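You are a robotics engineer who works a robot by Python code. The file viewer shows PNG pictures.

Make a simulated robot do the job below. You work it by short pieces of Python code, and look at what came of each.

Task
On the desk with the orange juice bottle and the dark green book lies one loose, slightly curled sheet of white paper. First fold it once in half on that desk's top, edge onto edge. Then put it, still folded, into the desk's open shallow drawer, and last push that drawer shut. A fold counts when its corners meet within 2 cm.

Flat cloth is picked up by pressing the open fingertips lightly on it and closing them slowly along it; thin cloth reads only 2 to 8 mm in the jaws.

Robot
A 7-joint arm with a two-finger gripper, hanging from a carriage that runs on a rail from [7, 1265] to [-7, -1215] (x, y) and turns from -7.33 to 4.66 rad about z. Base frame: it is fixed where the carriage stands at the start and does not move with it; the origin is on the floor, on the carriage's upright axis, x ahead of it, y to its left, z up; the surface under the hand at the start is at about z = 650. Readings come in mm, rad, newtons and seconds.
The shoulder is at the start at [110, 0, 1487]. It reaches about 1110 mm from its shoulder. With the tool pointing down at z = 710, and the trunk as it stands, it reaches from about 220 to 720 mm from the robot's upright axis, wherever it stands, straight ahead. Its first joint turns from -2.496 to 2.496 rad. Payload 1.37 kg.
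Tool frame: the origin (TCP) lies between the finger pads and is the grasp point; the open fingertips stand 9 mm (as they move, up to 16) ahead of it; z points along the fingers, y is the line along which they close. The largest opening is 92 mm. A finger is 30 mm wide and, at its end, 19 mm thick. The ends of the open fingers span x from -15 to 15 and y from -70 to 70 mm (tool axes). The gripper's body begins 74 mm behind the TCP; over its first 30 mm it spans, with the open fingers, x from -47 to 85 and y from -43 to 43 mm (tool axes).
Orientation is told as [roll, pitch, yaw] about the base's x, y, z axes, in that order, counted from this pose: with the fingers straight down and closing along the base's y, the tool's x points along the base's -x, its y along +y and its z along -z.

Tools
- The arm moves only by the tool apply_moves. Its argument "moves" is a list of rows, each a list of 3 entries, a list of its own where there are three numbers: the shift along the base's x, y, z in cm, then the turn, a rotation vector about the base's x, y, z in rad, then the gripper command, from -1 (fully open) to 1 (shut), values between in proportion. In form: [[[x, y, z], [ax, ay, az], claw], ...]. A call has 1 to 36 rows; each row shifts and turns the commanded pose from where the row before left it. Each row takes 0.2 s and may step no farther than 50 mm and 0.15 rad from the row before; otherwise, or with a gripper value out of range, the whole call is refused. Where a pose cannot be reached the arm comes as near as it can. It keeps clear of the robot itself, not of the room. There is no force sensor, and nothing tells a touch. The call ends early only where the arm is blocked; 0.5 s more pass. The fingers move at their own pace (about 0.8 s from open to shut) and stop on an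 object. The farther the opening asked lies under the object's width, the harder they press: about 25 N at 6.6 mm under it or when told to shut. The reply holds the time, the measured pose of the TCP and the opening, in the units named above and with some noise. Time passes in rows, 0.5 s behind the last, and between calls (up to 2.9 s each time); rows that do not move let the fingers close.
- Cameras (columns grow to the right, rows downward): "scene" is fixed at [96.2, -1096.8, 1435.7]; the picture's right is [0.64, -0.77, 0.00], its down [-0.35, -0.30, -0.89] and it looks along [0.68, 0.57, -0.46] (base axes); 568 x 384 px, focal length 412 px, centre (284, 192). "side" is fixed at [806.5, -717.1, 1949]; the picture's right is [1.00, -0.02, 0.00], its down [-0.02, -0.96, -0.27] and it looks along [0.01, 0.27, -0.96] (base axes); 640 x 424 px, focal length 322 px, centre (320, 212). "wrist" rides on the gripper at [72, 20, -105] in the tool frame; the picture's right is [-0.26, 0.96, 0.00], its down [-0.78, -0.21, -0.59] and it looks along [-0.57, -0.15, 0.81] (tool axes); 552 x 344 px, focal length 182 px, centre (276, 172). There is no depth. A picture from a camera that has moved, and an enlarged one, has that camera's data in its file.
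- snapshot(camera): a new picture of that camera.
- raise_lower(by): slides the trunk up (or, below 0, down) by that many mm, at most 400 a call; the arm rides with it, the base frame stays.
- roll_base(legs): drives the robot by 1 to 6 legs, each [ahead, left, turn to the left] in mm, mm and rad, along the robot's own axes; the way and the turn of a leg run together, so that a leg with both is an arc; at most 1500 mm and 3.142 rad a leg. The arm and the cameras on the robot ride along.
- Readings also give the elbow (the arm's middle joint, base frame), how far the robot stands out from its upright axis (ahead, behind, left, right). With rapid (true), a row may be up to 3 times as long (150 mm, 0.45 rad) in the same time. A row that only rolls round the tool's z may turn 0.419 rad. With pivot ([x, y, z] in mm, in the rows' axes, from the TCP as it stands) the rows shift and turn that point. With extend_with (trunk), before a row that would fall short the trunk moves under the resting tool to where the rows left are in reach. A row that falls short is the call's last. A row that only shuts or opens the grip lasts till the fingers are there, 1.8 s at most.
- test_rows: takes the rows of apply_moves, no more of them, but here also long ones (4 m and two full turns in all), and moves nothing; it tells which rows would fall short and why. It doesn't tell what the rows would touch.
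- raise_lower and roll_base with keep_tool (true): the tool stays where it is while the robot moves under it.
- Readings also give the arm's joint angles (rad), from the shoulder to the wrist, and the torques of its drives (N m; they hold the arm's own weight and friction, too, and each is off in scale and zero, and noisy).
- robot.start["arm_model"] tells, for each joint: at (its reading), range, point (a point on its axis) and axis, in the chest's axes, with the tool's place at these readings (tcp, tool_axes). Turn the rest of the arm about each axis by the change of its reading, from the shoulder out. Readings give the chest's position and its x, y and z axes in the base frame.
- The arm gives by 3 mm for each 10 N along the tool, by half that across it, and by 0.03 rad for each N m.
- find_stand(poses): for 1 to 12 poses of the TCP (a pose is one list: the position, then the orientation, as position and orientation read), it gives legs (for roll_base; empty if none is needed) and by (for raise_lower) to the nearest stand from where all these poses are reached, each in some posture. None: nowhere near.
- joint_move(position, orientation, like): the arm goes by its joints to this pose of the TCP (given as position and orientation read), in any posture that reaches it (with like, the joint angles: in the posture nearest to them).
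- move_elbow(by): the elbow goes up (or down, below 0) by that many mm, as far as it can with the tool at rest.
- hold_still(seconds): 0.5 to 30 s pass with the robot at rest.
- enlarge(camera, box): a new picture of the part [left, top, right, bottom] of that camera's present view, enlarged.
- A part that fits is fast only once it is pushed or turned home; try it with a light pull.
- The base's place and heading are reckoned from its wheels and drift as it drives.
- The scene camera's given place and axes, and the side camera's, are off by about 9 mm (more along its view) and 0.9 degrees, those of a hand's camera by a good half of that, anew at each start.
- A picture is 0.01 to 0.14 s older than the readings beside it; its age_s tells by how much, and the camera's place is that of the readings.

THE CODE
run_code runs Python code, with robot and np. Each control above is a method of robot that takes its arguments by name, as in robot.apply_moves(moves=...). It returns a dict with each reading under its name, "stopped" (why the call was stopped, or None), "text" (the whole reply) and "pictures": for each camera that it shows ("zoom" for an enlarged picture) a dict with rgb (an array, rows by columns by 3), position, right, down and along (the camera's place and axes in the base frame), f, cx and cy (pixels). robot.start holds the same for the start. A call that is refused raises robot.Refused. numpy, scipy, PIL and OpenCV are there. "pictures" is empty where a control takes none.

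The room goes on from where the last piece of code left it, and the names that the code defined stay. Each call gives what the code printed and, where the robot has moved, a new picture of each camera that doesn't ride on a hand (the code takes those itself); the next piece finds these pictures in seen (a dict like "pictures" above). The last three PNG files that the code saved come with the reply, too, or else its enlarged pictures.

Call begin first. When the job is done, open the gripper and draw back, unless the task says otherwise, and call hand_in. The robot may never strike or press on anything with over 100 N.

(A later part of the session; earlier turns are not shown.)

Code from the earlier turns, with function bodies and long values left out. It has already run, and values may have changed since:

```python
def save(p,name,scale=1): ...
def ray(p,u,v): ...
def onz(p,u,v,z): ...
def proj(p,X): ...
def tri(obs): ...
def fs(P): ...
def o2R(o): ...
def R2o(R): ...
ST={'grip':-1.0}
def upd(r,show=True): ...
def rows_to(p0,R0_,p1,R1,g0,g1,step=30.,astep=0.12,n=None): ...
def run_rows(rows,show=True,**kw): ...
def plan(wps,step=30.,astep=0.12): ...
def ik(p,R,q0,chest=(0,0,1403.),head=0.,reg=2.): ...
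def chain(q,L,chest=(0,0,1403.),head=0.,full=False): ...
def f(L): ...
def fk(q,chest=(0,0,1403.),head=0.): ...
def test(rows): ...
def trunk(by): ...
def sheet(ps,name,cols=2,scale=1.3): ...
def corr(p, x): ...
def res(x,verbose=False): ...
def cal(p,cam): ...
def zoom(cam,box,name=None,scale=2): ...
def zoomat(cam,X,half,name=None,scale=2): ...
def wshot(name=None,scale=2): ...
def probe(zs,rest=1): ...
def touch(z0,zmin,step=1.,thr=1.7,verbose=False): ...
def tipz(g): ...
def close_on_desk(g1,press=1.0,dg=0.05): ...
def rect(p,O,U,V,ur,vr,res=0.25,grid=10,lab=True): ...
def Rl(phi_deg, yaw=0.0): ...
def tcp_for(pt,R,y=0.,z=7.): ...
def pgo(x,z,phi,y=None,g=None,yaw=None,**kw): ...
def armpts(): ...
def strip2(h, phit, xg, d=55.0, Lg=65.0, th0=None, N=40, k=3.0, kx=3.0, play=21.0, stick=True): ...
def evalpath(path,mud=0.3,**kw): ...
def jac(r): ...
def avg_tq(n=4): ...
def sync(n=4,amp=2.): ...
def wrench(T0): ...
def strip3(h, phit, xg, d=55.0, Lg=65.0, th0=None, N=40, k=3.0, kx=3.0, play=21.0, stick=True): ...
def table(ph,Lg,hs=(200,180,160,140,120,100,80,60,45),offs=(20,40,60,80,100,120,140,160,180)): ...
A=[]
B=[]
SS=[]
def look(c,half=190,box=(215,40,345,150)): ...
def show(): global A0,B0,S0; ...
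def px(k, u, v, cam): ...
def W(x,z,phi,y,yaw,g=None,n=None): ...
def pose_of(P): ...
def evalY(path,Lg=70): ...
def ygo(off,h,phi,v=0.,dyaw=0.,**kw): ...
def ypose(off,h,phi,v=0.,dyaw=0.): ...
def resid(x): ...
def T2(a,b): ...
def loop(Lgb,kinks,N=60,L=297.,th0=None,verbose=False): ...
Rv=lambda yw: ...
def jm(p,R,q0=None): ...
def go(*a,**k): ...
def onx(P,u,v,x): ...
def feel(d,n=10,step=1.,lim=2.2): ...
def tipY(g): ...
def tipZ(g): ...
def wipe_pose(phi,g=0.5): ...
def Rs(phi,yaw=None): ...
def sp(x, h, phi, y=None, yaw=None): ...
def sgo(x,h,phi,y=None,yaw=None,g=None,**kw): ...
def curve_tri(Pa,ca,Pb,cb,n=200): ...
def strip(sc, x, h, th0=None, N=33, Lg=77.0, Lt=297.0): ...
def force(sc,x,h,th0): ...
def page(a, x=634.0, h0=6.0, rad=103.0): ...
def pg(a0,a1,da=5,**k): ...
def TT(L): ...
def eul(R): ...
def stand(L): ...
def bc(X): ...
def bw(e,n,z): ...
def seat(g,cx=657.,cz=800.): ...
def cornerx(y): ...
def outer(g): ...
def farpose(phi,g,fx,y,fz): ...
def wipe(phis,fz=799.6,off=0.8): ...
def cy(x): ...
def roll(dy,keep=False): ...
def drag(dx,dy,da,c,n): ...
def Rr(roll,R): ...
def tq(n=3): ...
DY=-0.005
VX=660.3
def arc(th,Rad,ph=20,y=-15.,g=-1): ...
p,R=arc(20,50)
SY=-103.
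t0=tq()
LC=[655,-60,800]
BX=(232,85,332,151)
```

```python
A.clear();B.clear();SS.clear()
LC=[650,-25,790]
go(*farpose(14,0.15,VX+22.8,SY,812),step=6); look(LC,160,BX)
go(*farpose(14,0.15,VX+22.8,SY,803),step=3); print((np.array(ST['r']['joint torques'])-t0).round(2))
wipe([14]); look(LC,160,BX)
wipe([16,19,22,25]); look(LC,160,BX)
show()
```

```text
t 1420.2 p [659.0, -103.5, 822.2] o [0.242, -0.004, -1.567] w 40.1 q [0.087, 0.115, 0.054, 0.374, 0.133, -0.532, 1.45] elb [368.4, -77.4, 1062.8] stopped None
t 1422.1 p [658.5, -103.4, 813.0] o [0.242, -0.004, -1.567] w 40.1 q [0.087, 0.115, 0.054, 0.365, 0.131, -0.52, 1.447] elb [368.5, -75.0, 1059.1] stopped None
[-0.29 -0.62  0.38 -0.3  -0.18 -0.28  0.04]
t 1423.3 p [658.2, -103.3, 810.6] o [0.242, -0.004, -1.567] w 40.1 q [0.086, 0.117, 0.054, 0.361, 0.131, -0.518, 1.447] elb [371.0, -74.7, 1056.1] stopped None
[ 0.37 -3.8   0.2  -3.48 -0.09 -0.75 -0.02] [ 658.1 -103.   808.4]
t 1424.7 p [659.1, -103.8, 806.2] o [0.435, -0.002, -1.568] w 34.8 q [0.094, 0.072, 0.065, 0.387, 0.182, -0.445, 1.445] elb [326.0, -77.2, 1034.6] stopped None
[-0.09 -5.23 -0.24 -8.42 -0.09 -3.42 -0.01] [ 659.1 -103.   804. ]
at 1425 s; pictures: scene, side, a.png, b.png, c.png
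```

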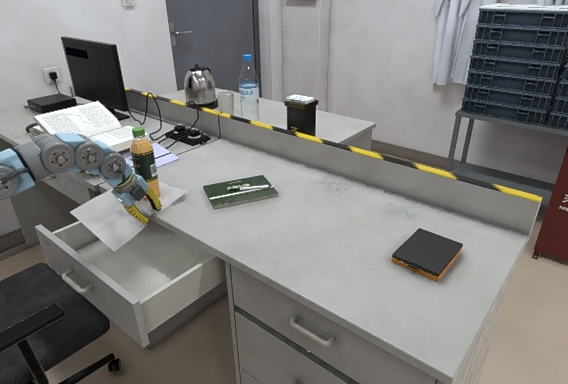

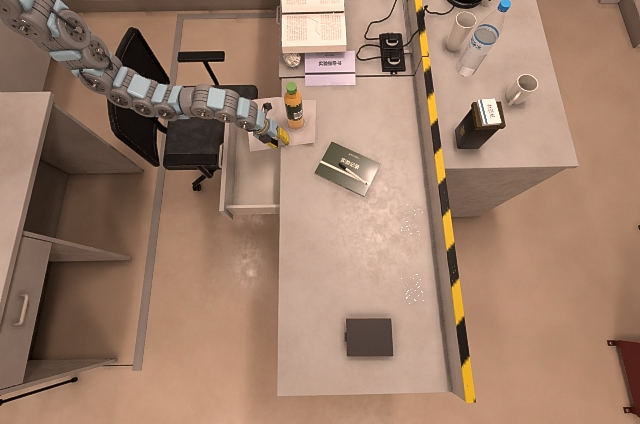

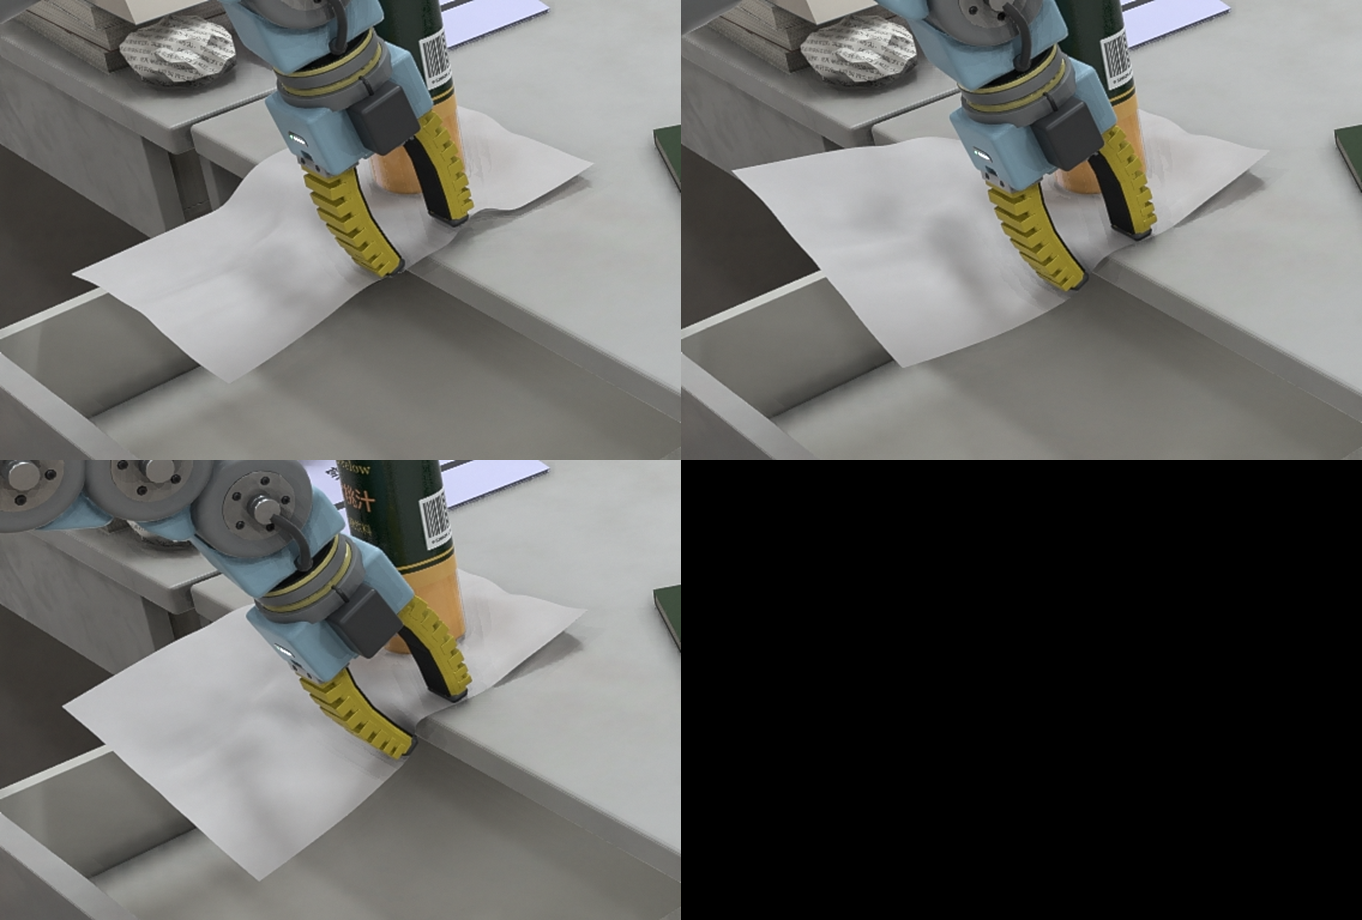

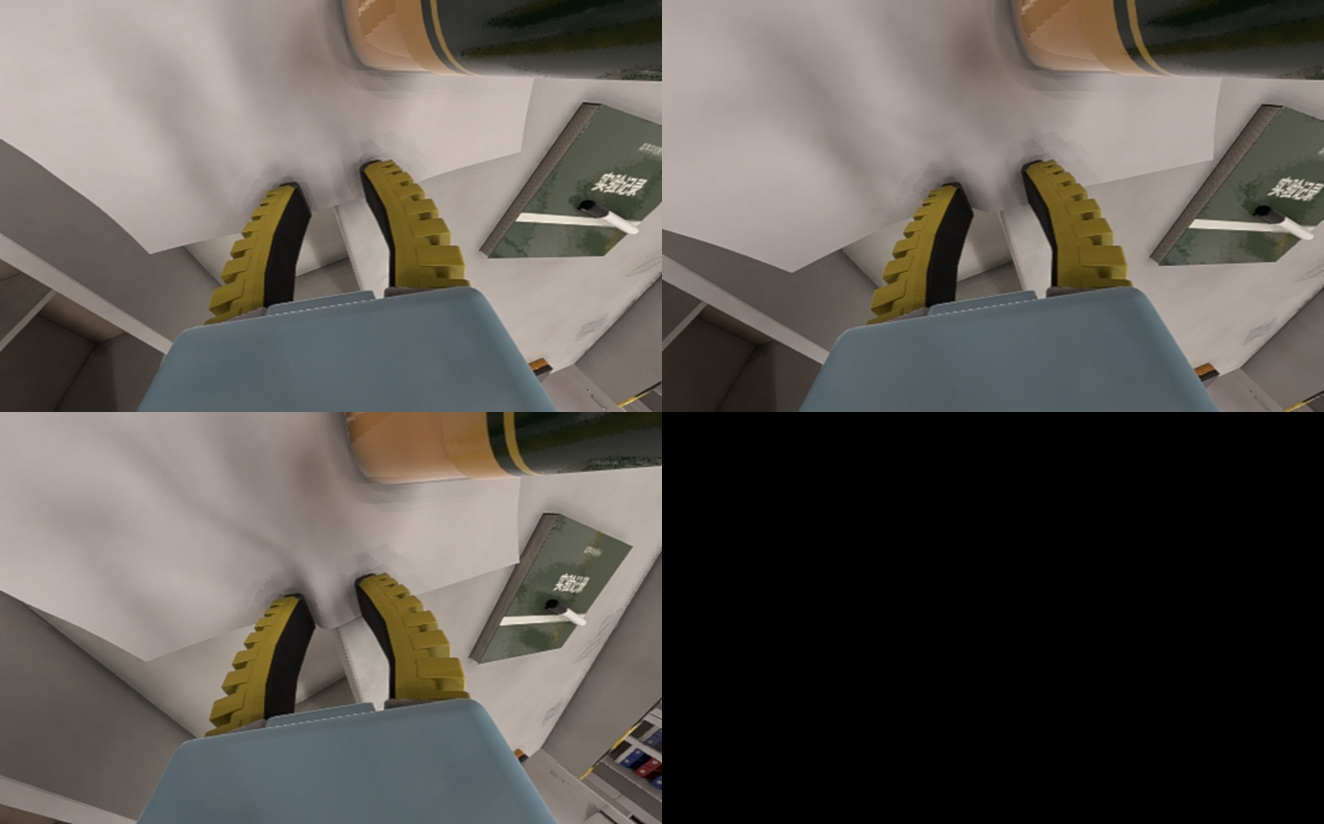

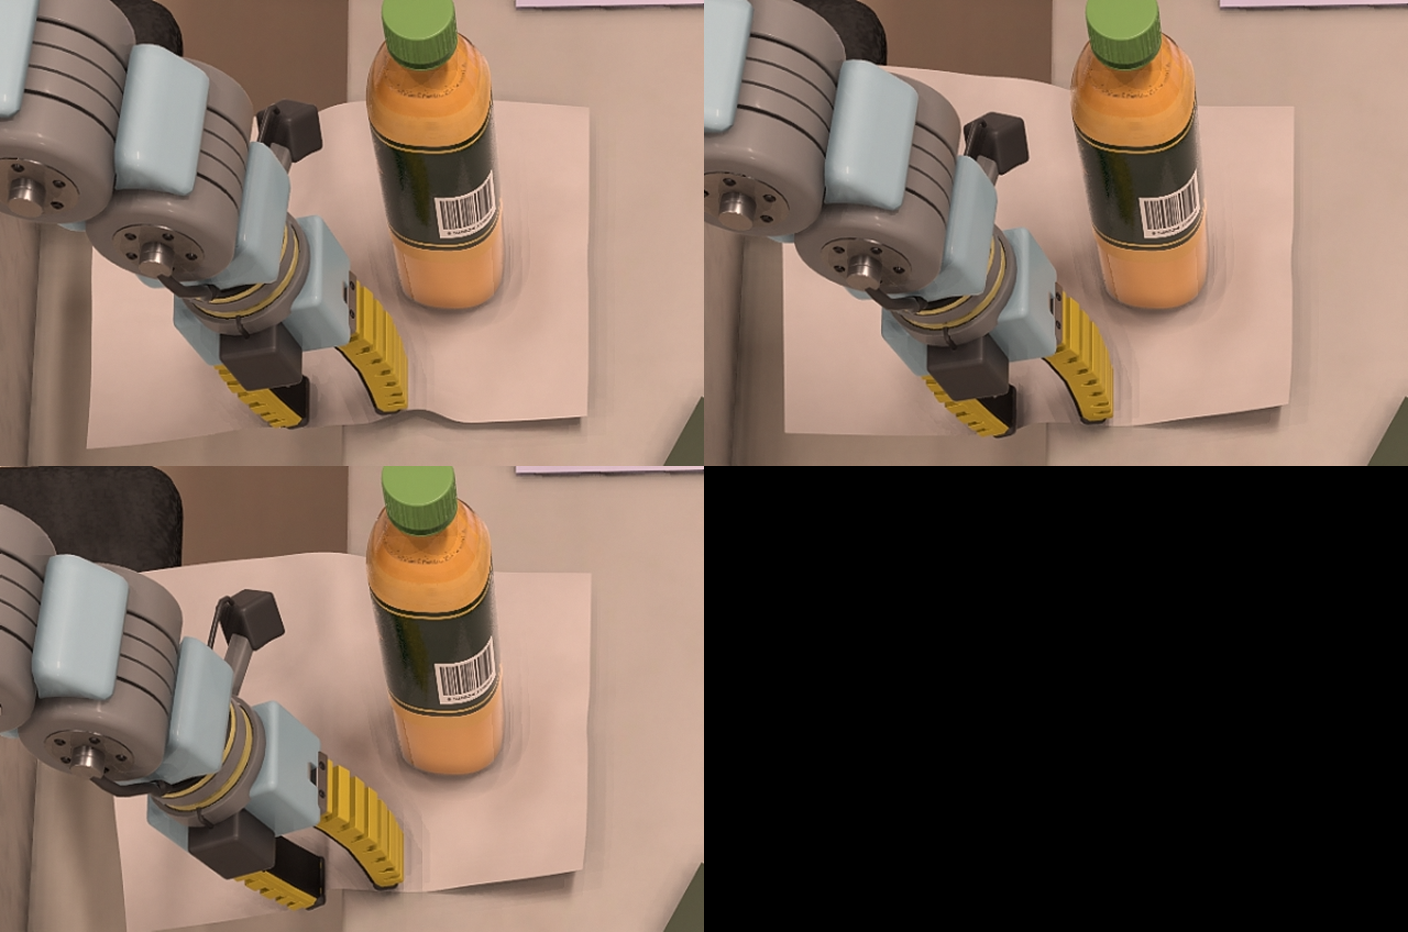

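```python
wipe([28,31,34,37]); 
z1=zoomat('scene',LC,160,'a.png'); z2=zoom('side',BX,'c.png'); w=wshot('w.png')
```

```text
t 1426.6 p [660.6, -103.9, 800.8] o [0.65, -0.006, -1.568] w 33.1 q [0.113, 0.035, 0.061, 0.389, 0.216, -0.339, 1.403] elb [284.8, -72.3, 1013.4] stopped None
[-0.72 -8.41 -0.45 -4.49  0.12 -1.25  0.  ] [ 660.8 -103.   799.8]
at 1427 s; pictures: scene, side, a.png, c.png, w.png
```

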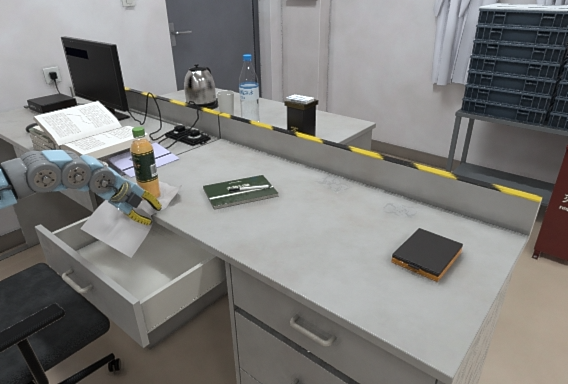

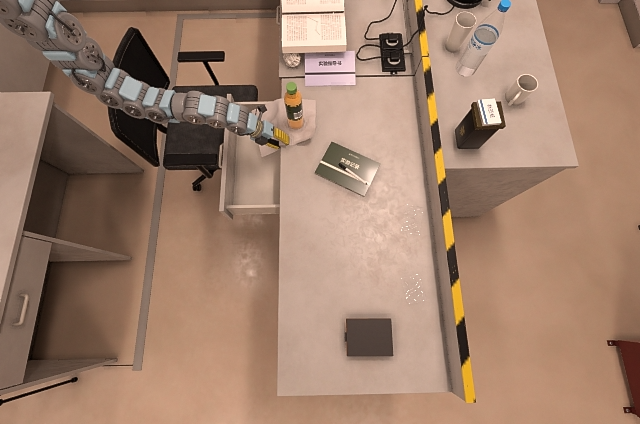

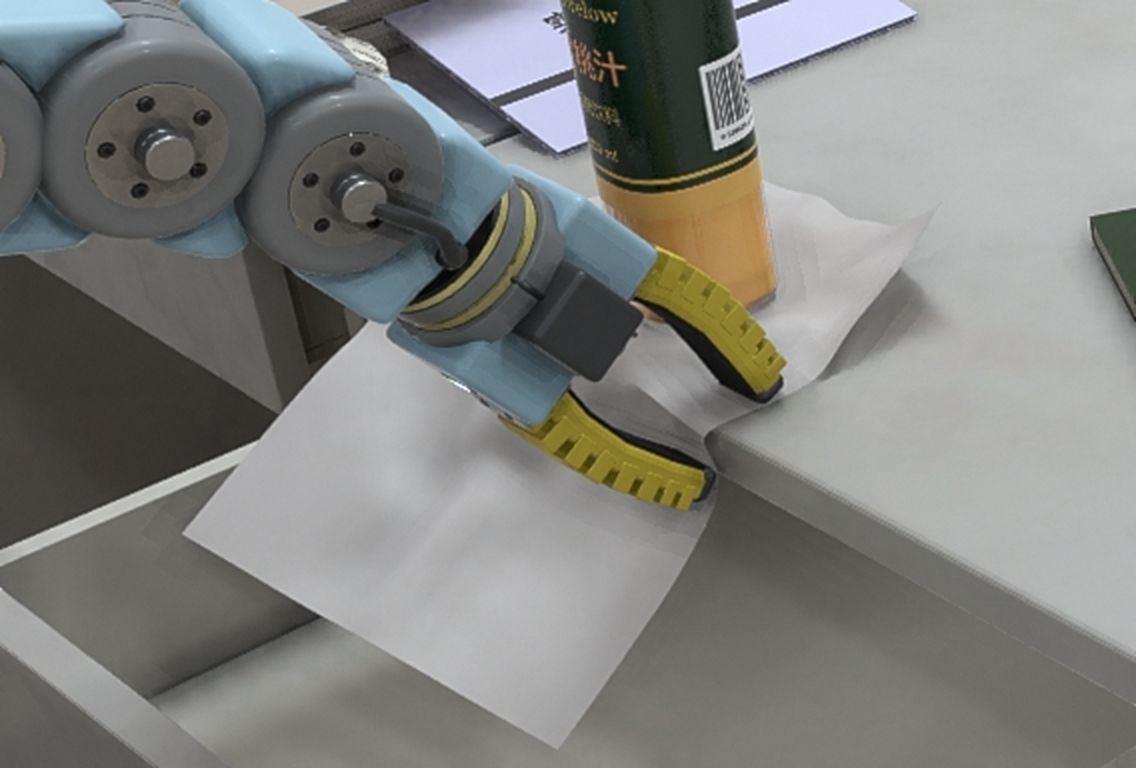

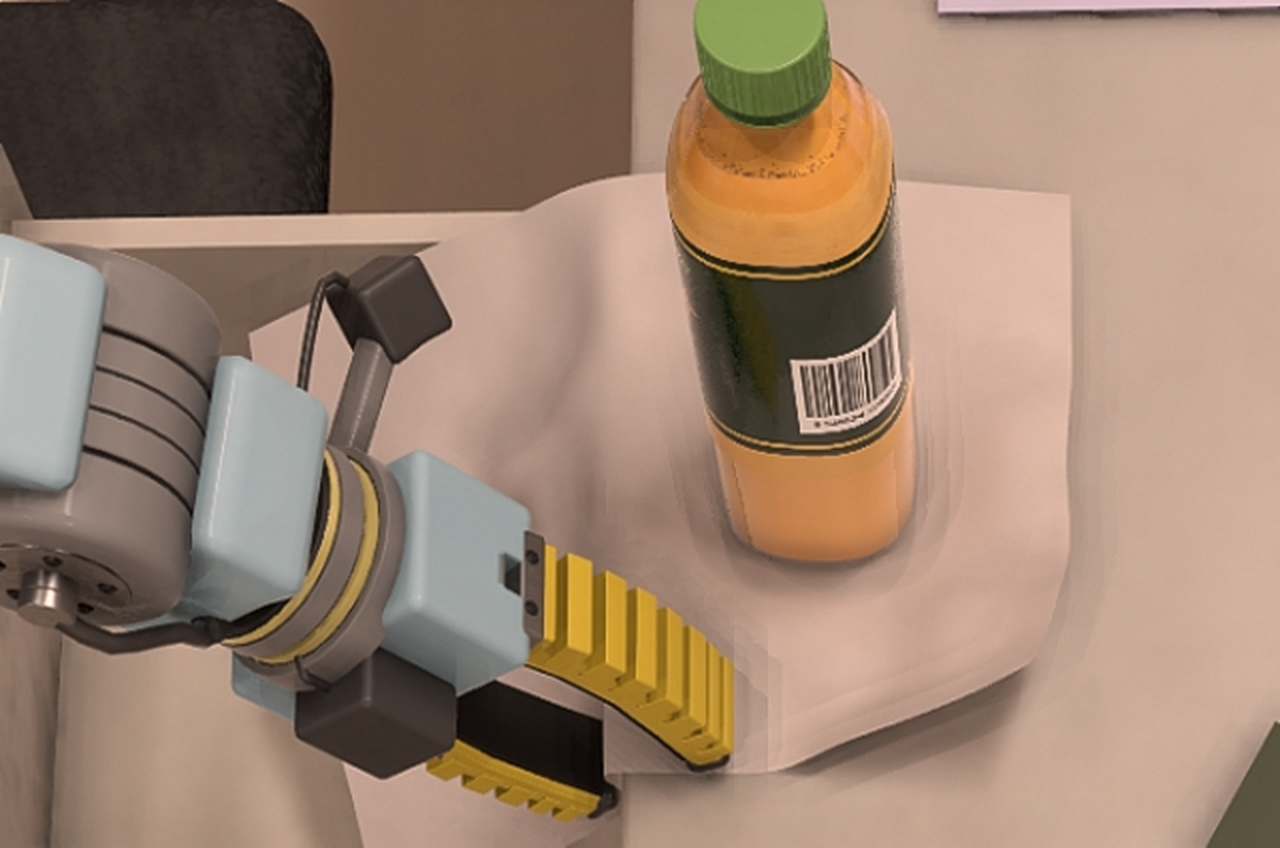

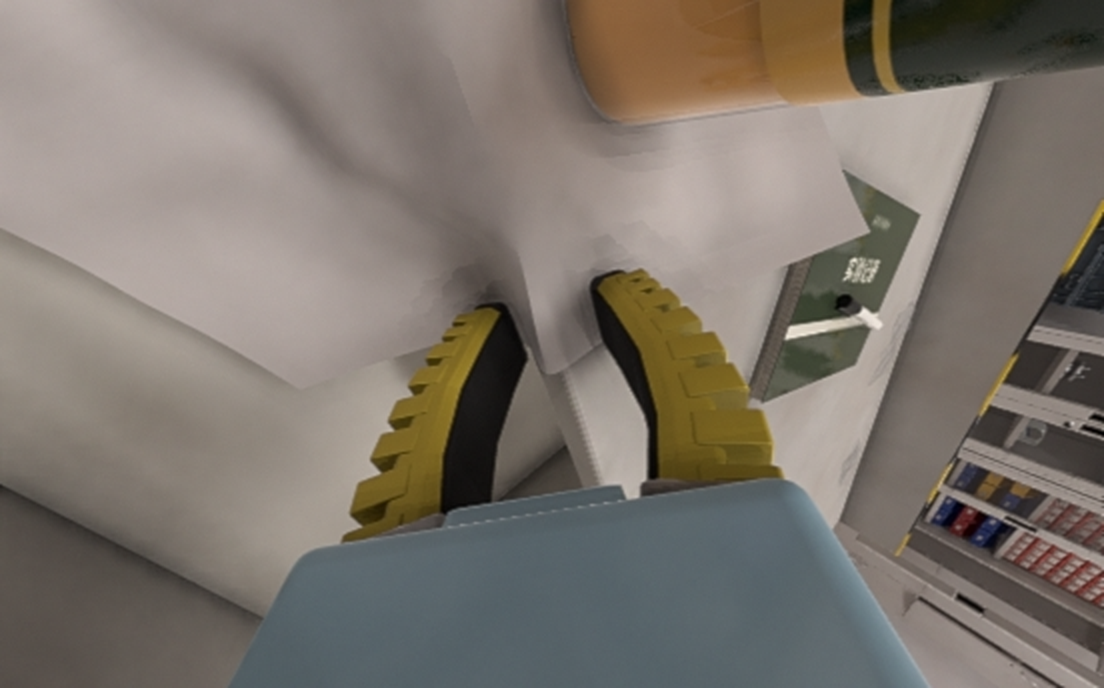

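```python
wipe([40,43,45])
A.clear();B.clear();SS.clear(); look(LC,160,BX)
go(ST['cp']+[-6,0,6],g=0.2,n=3); go(ST['cp']+[-25,0,40],step=10); 
go([600,-80,900],Rl(45,DY)); go([570,-17,980],Rl(55,DY))
z1=zoomat('scene',LC,160,'a.png'); z2=zoom('side',BX,'c.png'); sheet([A[0],B[0]],'b.png',2,1.2)
```

```text
t 1428.6 p [660.7, -103.3, 798.3] o [0.784, -0.001, -1.574] w 29.1 q [0.122, 0.017, 0.061, 0.38, 0.269, -0.267, 1.361] elb [261.8, -71.8, 999.7] stopped None
[-0.02 -9.81  0.42 -7.24  0.01 -2.33  0.02] [ 662.8 -103.   797.8]
t 1431.2 p [657.0, -102.8, 804.5] o [0.784, -0.001, -1.573] w 37.4 q [0.129, 0.01, 0.059, 0.391, 0.265, -0.276, 1.365] elb [256.2, -72.0, 1002.6] stopped None
t 1433.2 p [632.7, -103.5, 843.3] o [0.783, 0.0, -1.575] w 37.4 q [0.15, -0.021, 0.079, 0.454, 0.272, -0.325, 1.414] elb [227.6, -76.4, 1012.6] stopped None
t 1434.2 p [599.2, -82.0, 900.0] o [0.785, 0.0, -1.576] w 37.4 q [0.161, -0.059, 0.051, 0.541, 0.199, -0.4, 1.452] elb [199.1, -55.7, 1024.5] stopped None
t 1435.4 p [568.6, -18.2, 979.2] o [0.959, -0.004, -1.572] w 37.4 q [-0.042, -0.12, -0.01, 0.621, -0.024, -0.391, 1.564] elb [149.4, -17.0, 1038.1] stopped None
at 1435 s; pictures: scene, side, a.png, c.png, b.png
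```

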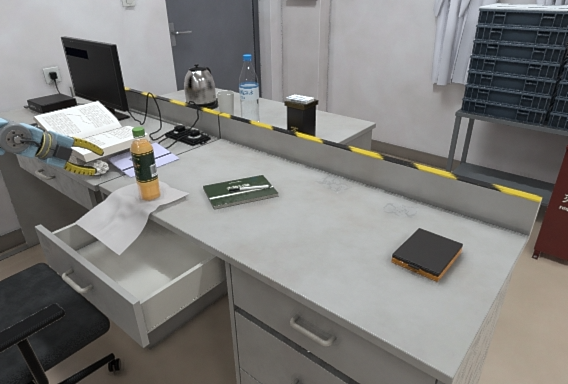

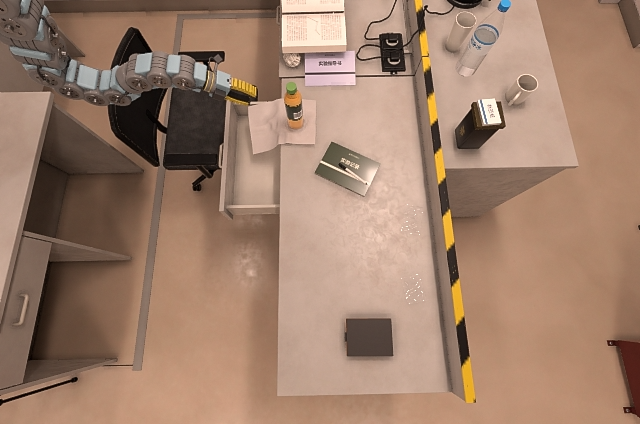

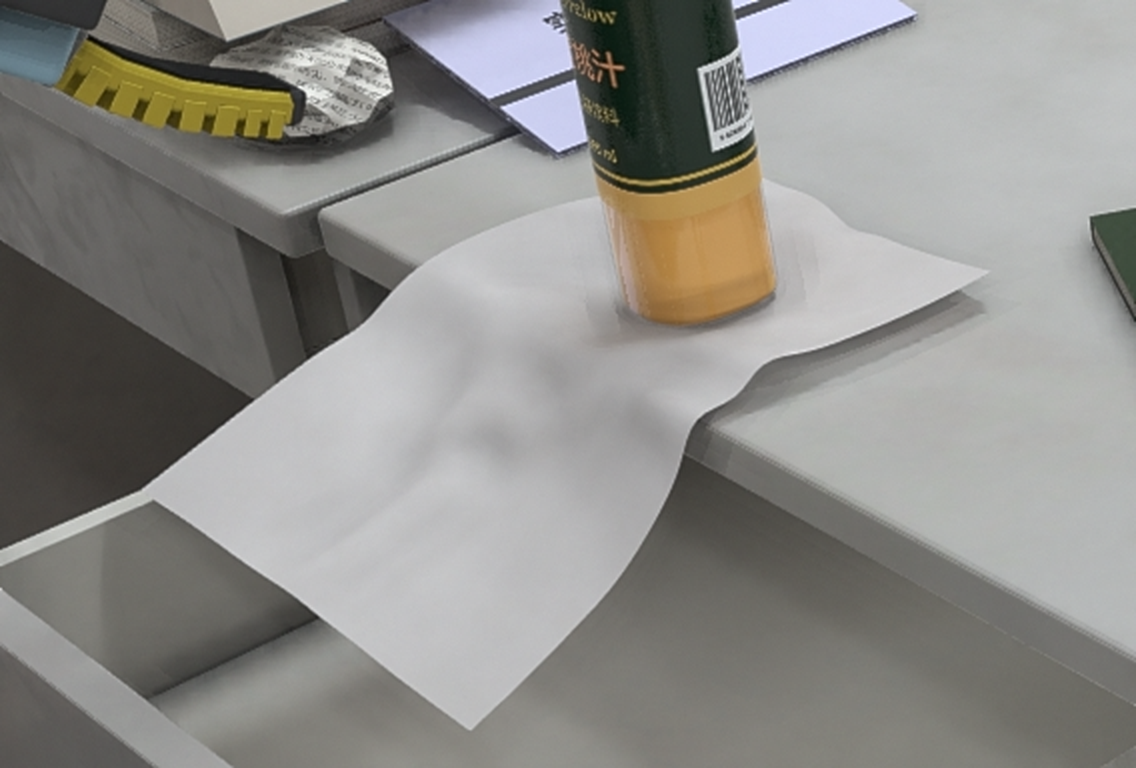

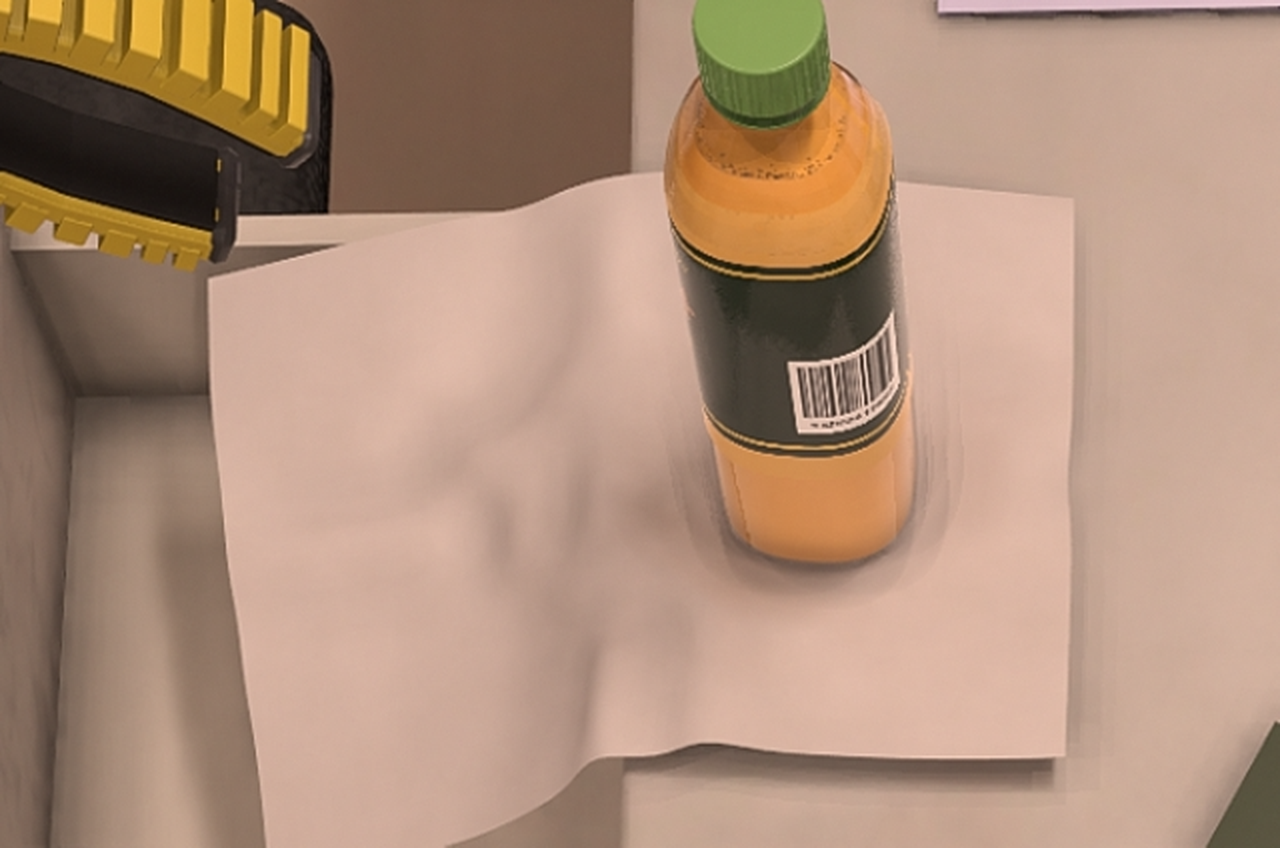

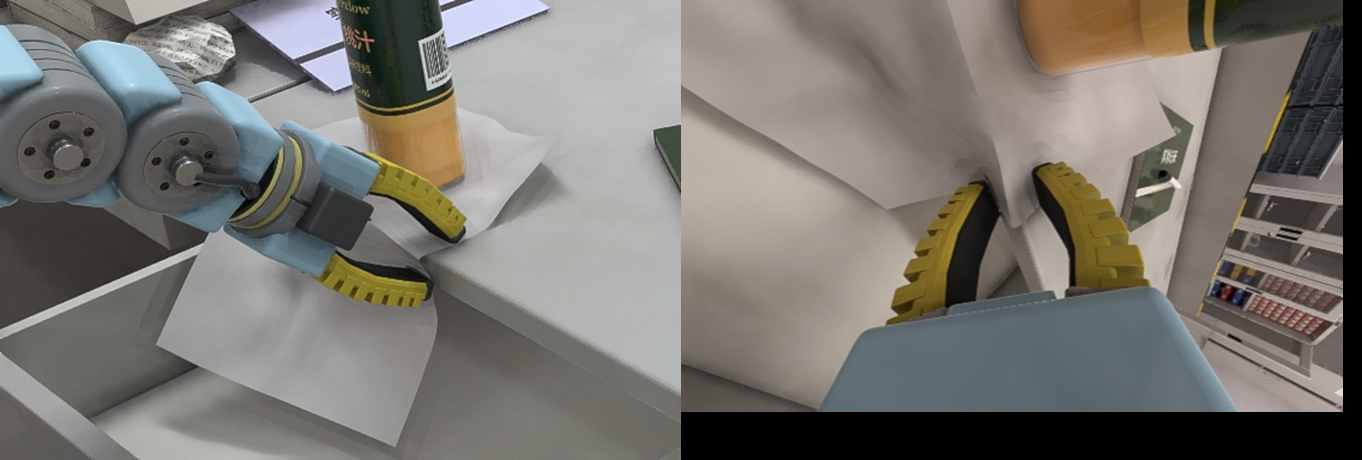

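```python
def toRs():
    go([570,-17,980],Rs(55,DY),g=-1,show=False); jm([570,-17,980],Rs(55,DY),[0,-0.1,0,0.55,0,-0.3,0.]); sync()
def toRl(y=-17):
    go([570,y,975],Rl(55,DY),g=0.15,show=False); jm([570,y,975],Rl(55,DY),[0,-0.1,0,0.55,0,-0.3,1.57]); sync()
toRs()
p,R=arc(25,42); go(p+[0,0,70],R); go(p+[0,0,15],R,step=15)
LC=[650,-15,770]; BX=(232,85,332,151)
A.clear();B.clear();SS.clear()
go(*arc(35,42),step=5)
for th in (48,60):
    go(*arc(th,42),step=4); look(LC,165,BX)
show()
```

```text
like [-0.05 -0.12 -0.01  0.62 -0.03 -0.39  0.02] 0.0
t 1441.5 p [570.6, -15.1, 980.0] o [0.0, -0.959, -0.002] w 92.1 q [-0.047, -0.12, -0.005, 0.621, -0.028, -0.387, 0.016] elb [150.2, -18.9, 1037.1] stopped None
sync [-0.325 -2.35   0.175] [0.507 0.865 0.531] [ 0.001 -0.    -0.001]
t 1445.1 p [605.3, -14.7, 856.5] o [0.001, -0.351, -0.004] w 92.1 q [-0.038, 0.024, -0.005, 0.494, -0.019, -0.567, 0.01] elb [294.4, -14.9, 1046.3] stopped None
t 1446.2 p [605.5, -15.4, 801.9] o [-0.003, -0.349, -0.005] w 92.1 q [-0.035, 0.028, -0.005, 0.44, -0.017, -0.499, 0.012] elb [287.0, -17.7, 1028.3] stopped None
t 1447.6 p [609.4, -13.3, 779.5] o [-0.001, -0.349, -0.003] w 92.1 q [-0.035, 0.035, -0.005, 0.414, -0.019, -0.469, 0.012] elb [291.1, -16.2, 1024.8] stopped None
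t 1448.5 p [613.5, -14.6, 773.8] o [-0.003, -0.35, -0.002] w 92.1 q [-0.037, 0.042, -0.005, 0.401, -0.019, -0.459, 0.014] elb [298.7, -15.0, 1020.0] stopped None
t 1449.9 p [619.7, -14.7, 768.6] o [-0.003, -0.349, -0.004] w 92.1 q [-0.035, 0.051, -0.005, 0.387, -0.017, -0.45, 0.014] elb [309.0, -14.5, 1019.5] stopped None
at 1450 s; pictures: scene, side, a.png, b.png, c.png
```

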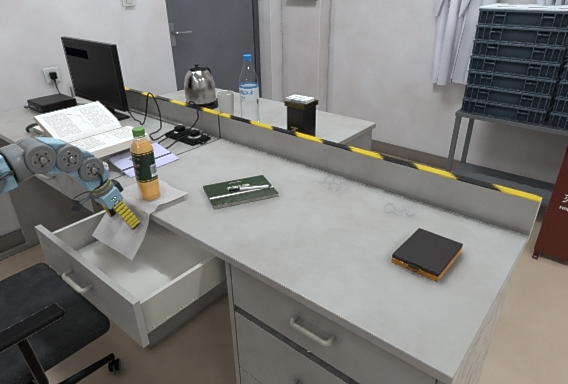

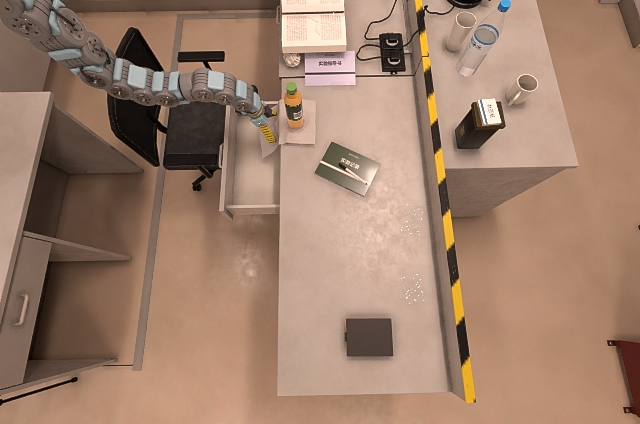

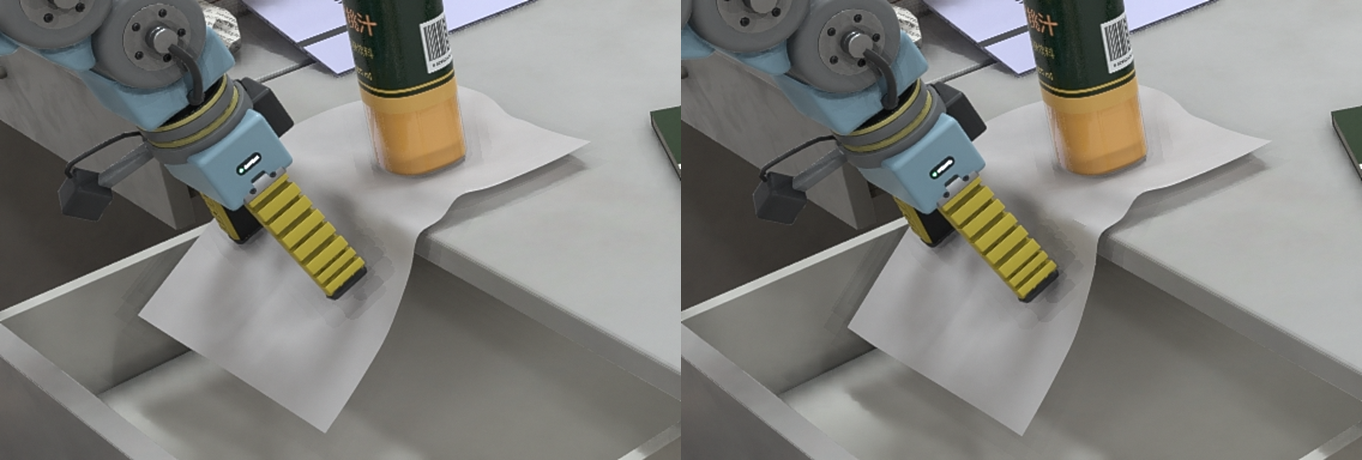

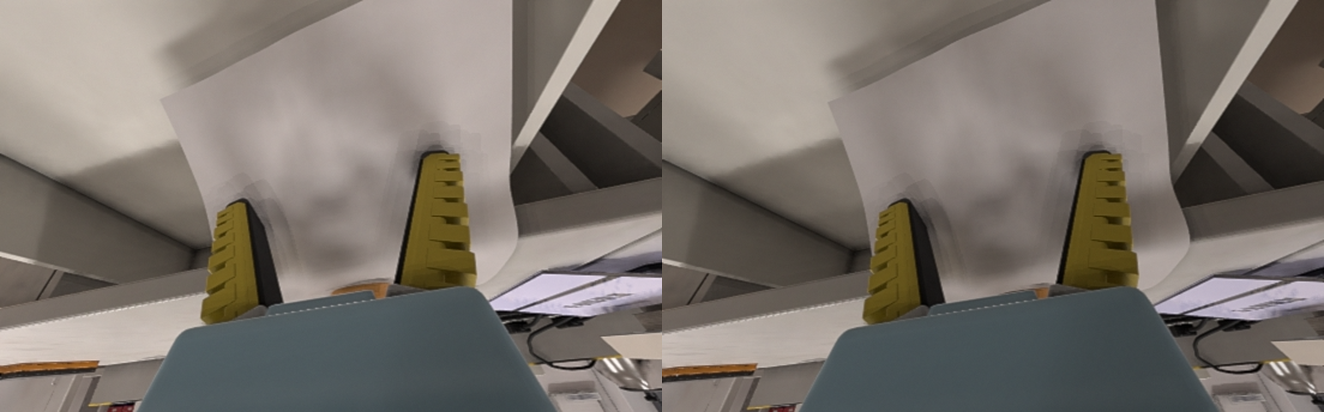

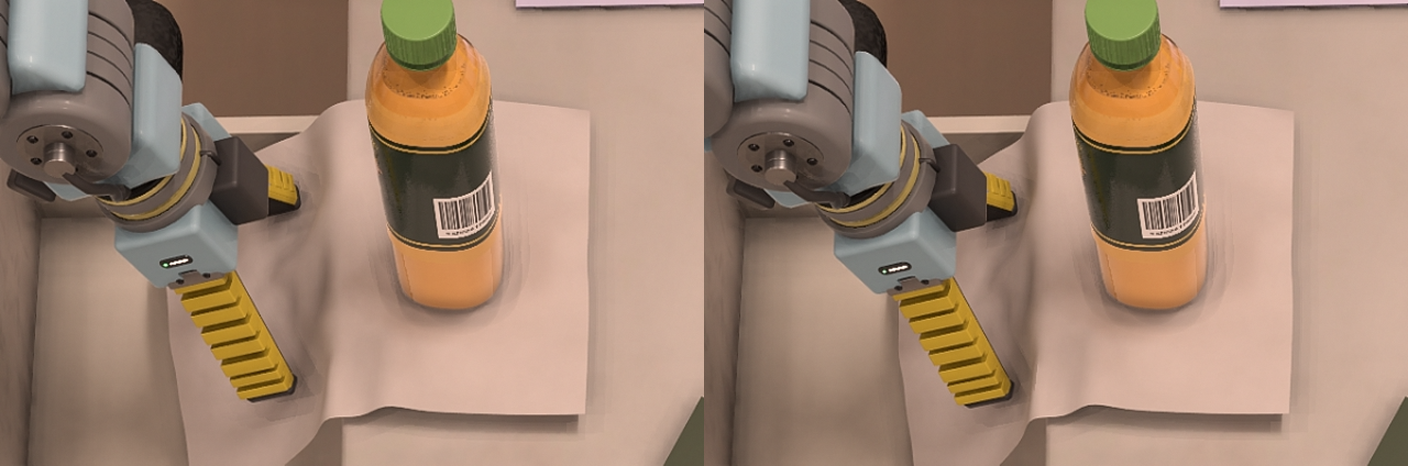

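```python
A.clear();B.clear();SS.clear()
go(*arc(74,40,24),step=3); look(LC,165,BX)
go(*arc(88,38,30),step=3); look(LC,165,BX)
show()
```

```text
t 1451.3 p [629.9, -15.5, 765.4] o [-0.006, -0.419, -0.002] w 92.1 q [-0.035, 0.045, -0.005, 0.38, -0.021, -0.414, 0.016] elb [302.3, -15.1, 1015.0] stopped None
t 1452.5 p [642.0, -13.5, 763.6] o [-0.005, -0.523, -0.004] w 92.1 q [-0.035, 0.038, -0.005, 0.372, -0.021, -0.36, 0.016] elb [290.0, -15.8, 1007.2] stopped None
at 1453 s; pictures: scene, side, a.png, b.png, c.png
```

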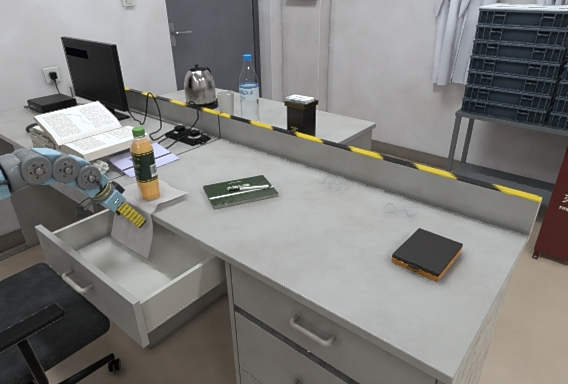

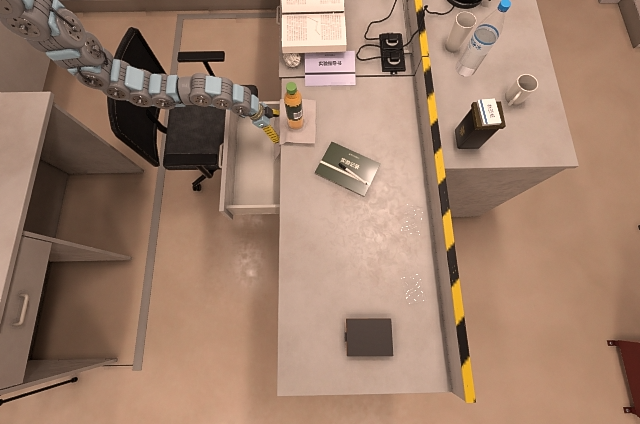

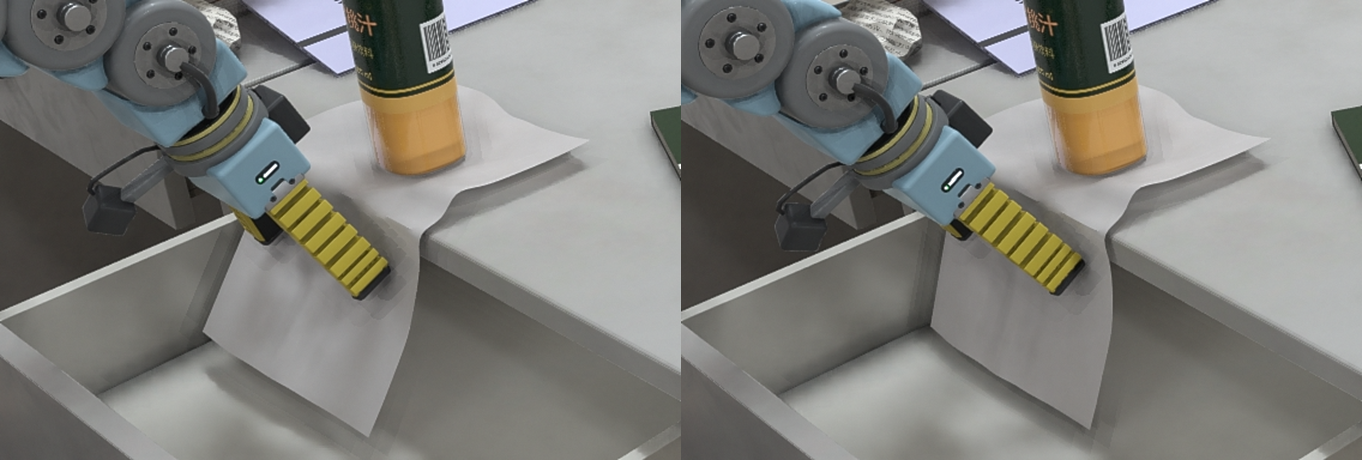

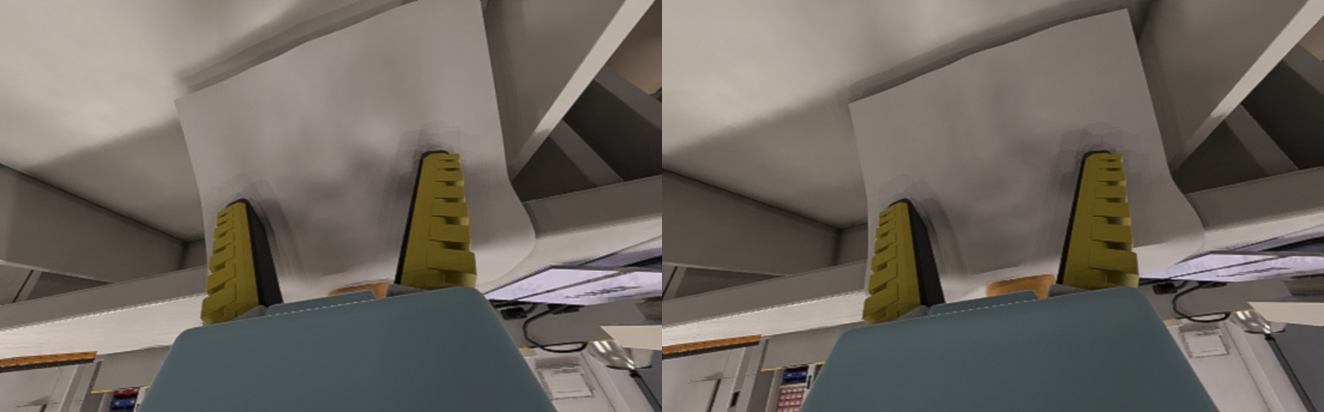

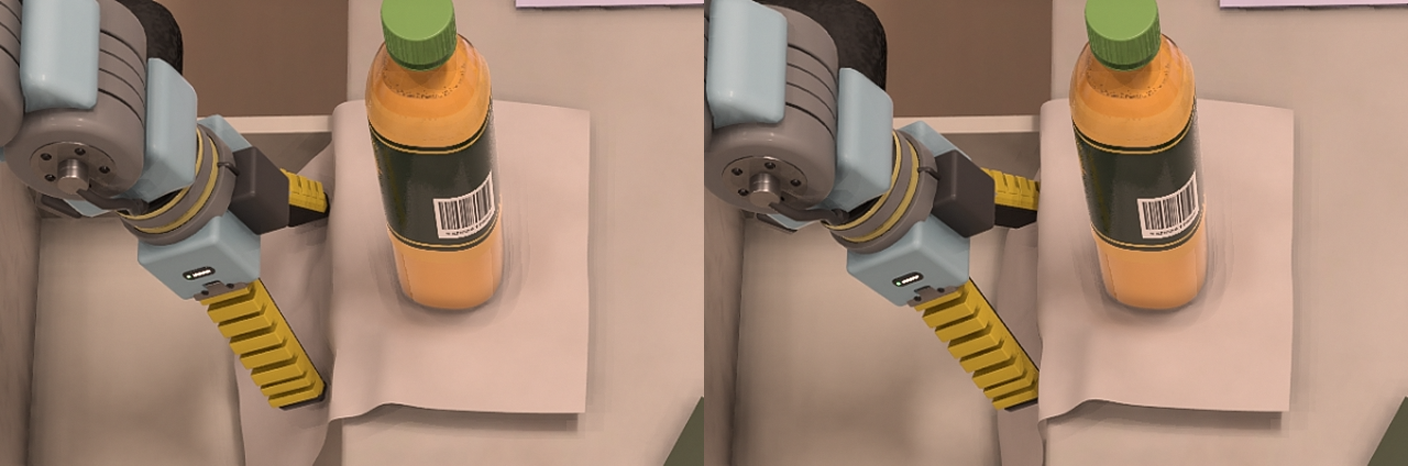

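```python
go(*arc(70,42,30),step=5); go(*arc(40,50,30),step=8); p,R=arc(20,60,30); go(p+[0,0,30],R); go(p+[-10,0,110],Rs(40,DY))
toRl(20)
z1=zoomat('scene',LC,165,'a.png'); z2=zoom('side',BX,'c.png')
```

```text
t 1453.9 p [627.6, -14.2, 761.7] o [-0.005, -0.523, -0.004] w 92.1 q [-0.035, 0.024, -0.005, 0.384, -0.021, -0.361, 0.017] elb [277.8, -16.8, 1006.6] stopped None
t 1455.3 p [602.2, -13.9, 769.7] o [-0.005, -0.523, -0.004] w 92.1 q [-0.037, -0.003, -0.005, 0.419, -0.023, -0.38, 0.016] elb [248.7, -16.2, 1001.9] stopped None
t 1456.3 p [584.1, -13.3, 810.6] o [-0.004, -0.525, -0.001] w 92.1 q [-0.042, -0.031, -0.007, 0.478, -0.026, -0.433, 0.016] elb [226.4, -13.3, 1017.1] stopped None
t 1457.3 p [574.7, -13.3, 890.6] o [0.0, -0.696, -0.004] w 92.1 q [-0.049, -0.075, -0.009, 0.56, -0.028, -0.44, 0.014] elb [191.0, -15.4, 1029.1] stopped None
like [-0.21 -0.12 -0.05  0.62 -0.2  -0.39  1.66] 0.01
t 1463.0 p [571.0, 19.9, 975.9] o [0.957, -0.001, -1.576] w 39.8 q [-0.213, -0.115, -0.04, 0.616, -0.197, -0.387, 1.682] elb [153.1, 0.3, 1034.2] stopped None
sync [-0.45   0.65  -1.125] [0.391 0.35  0.421] [0. 0. 0.]
at 1465 s; pictures: scene, side, a.png, c.png
```

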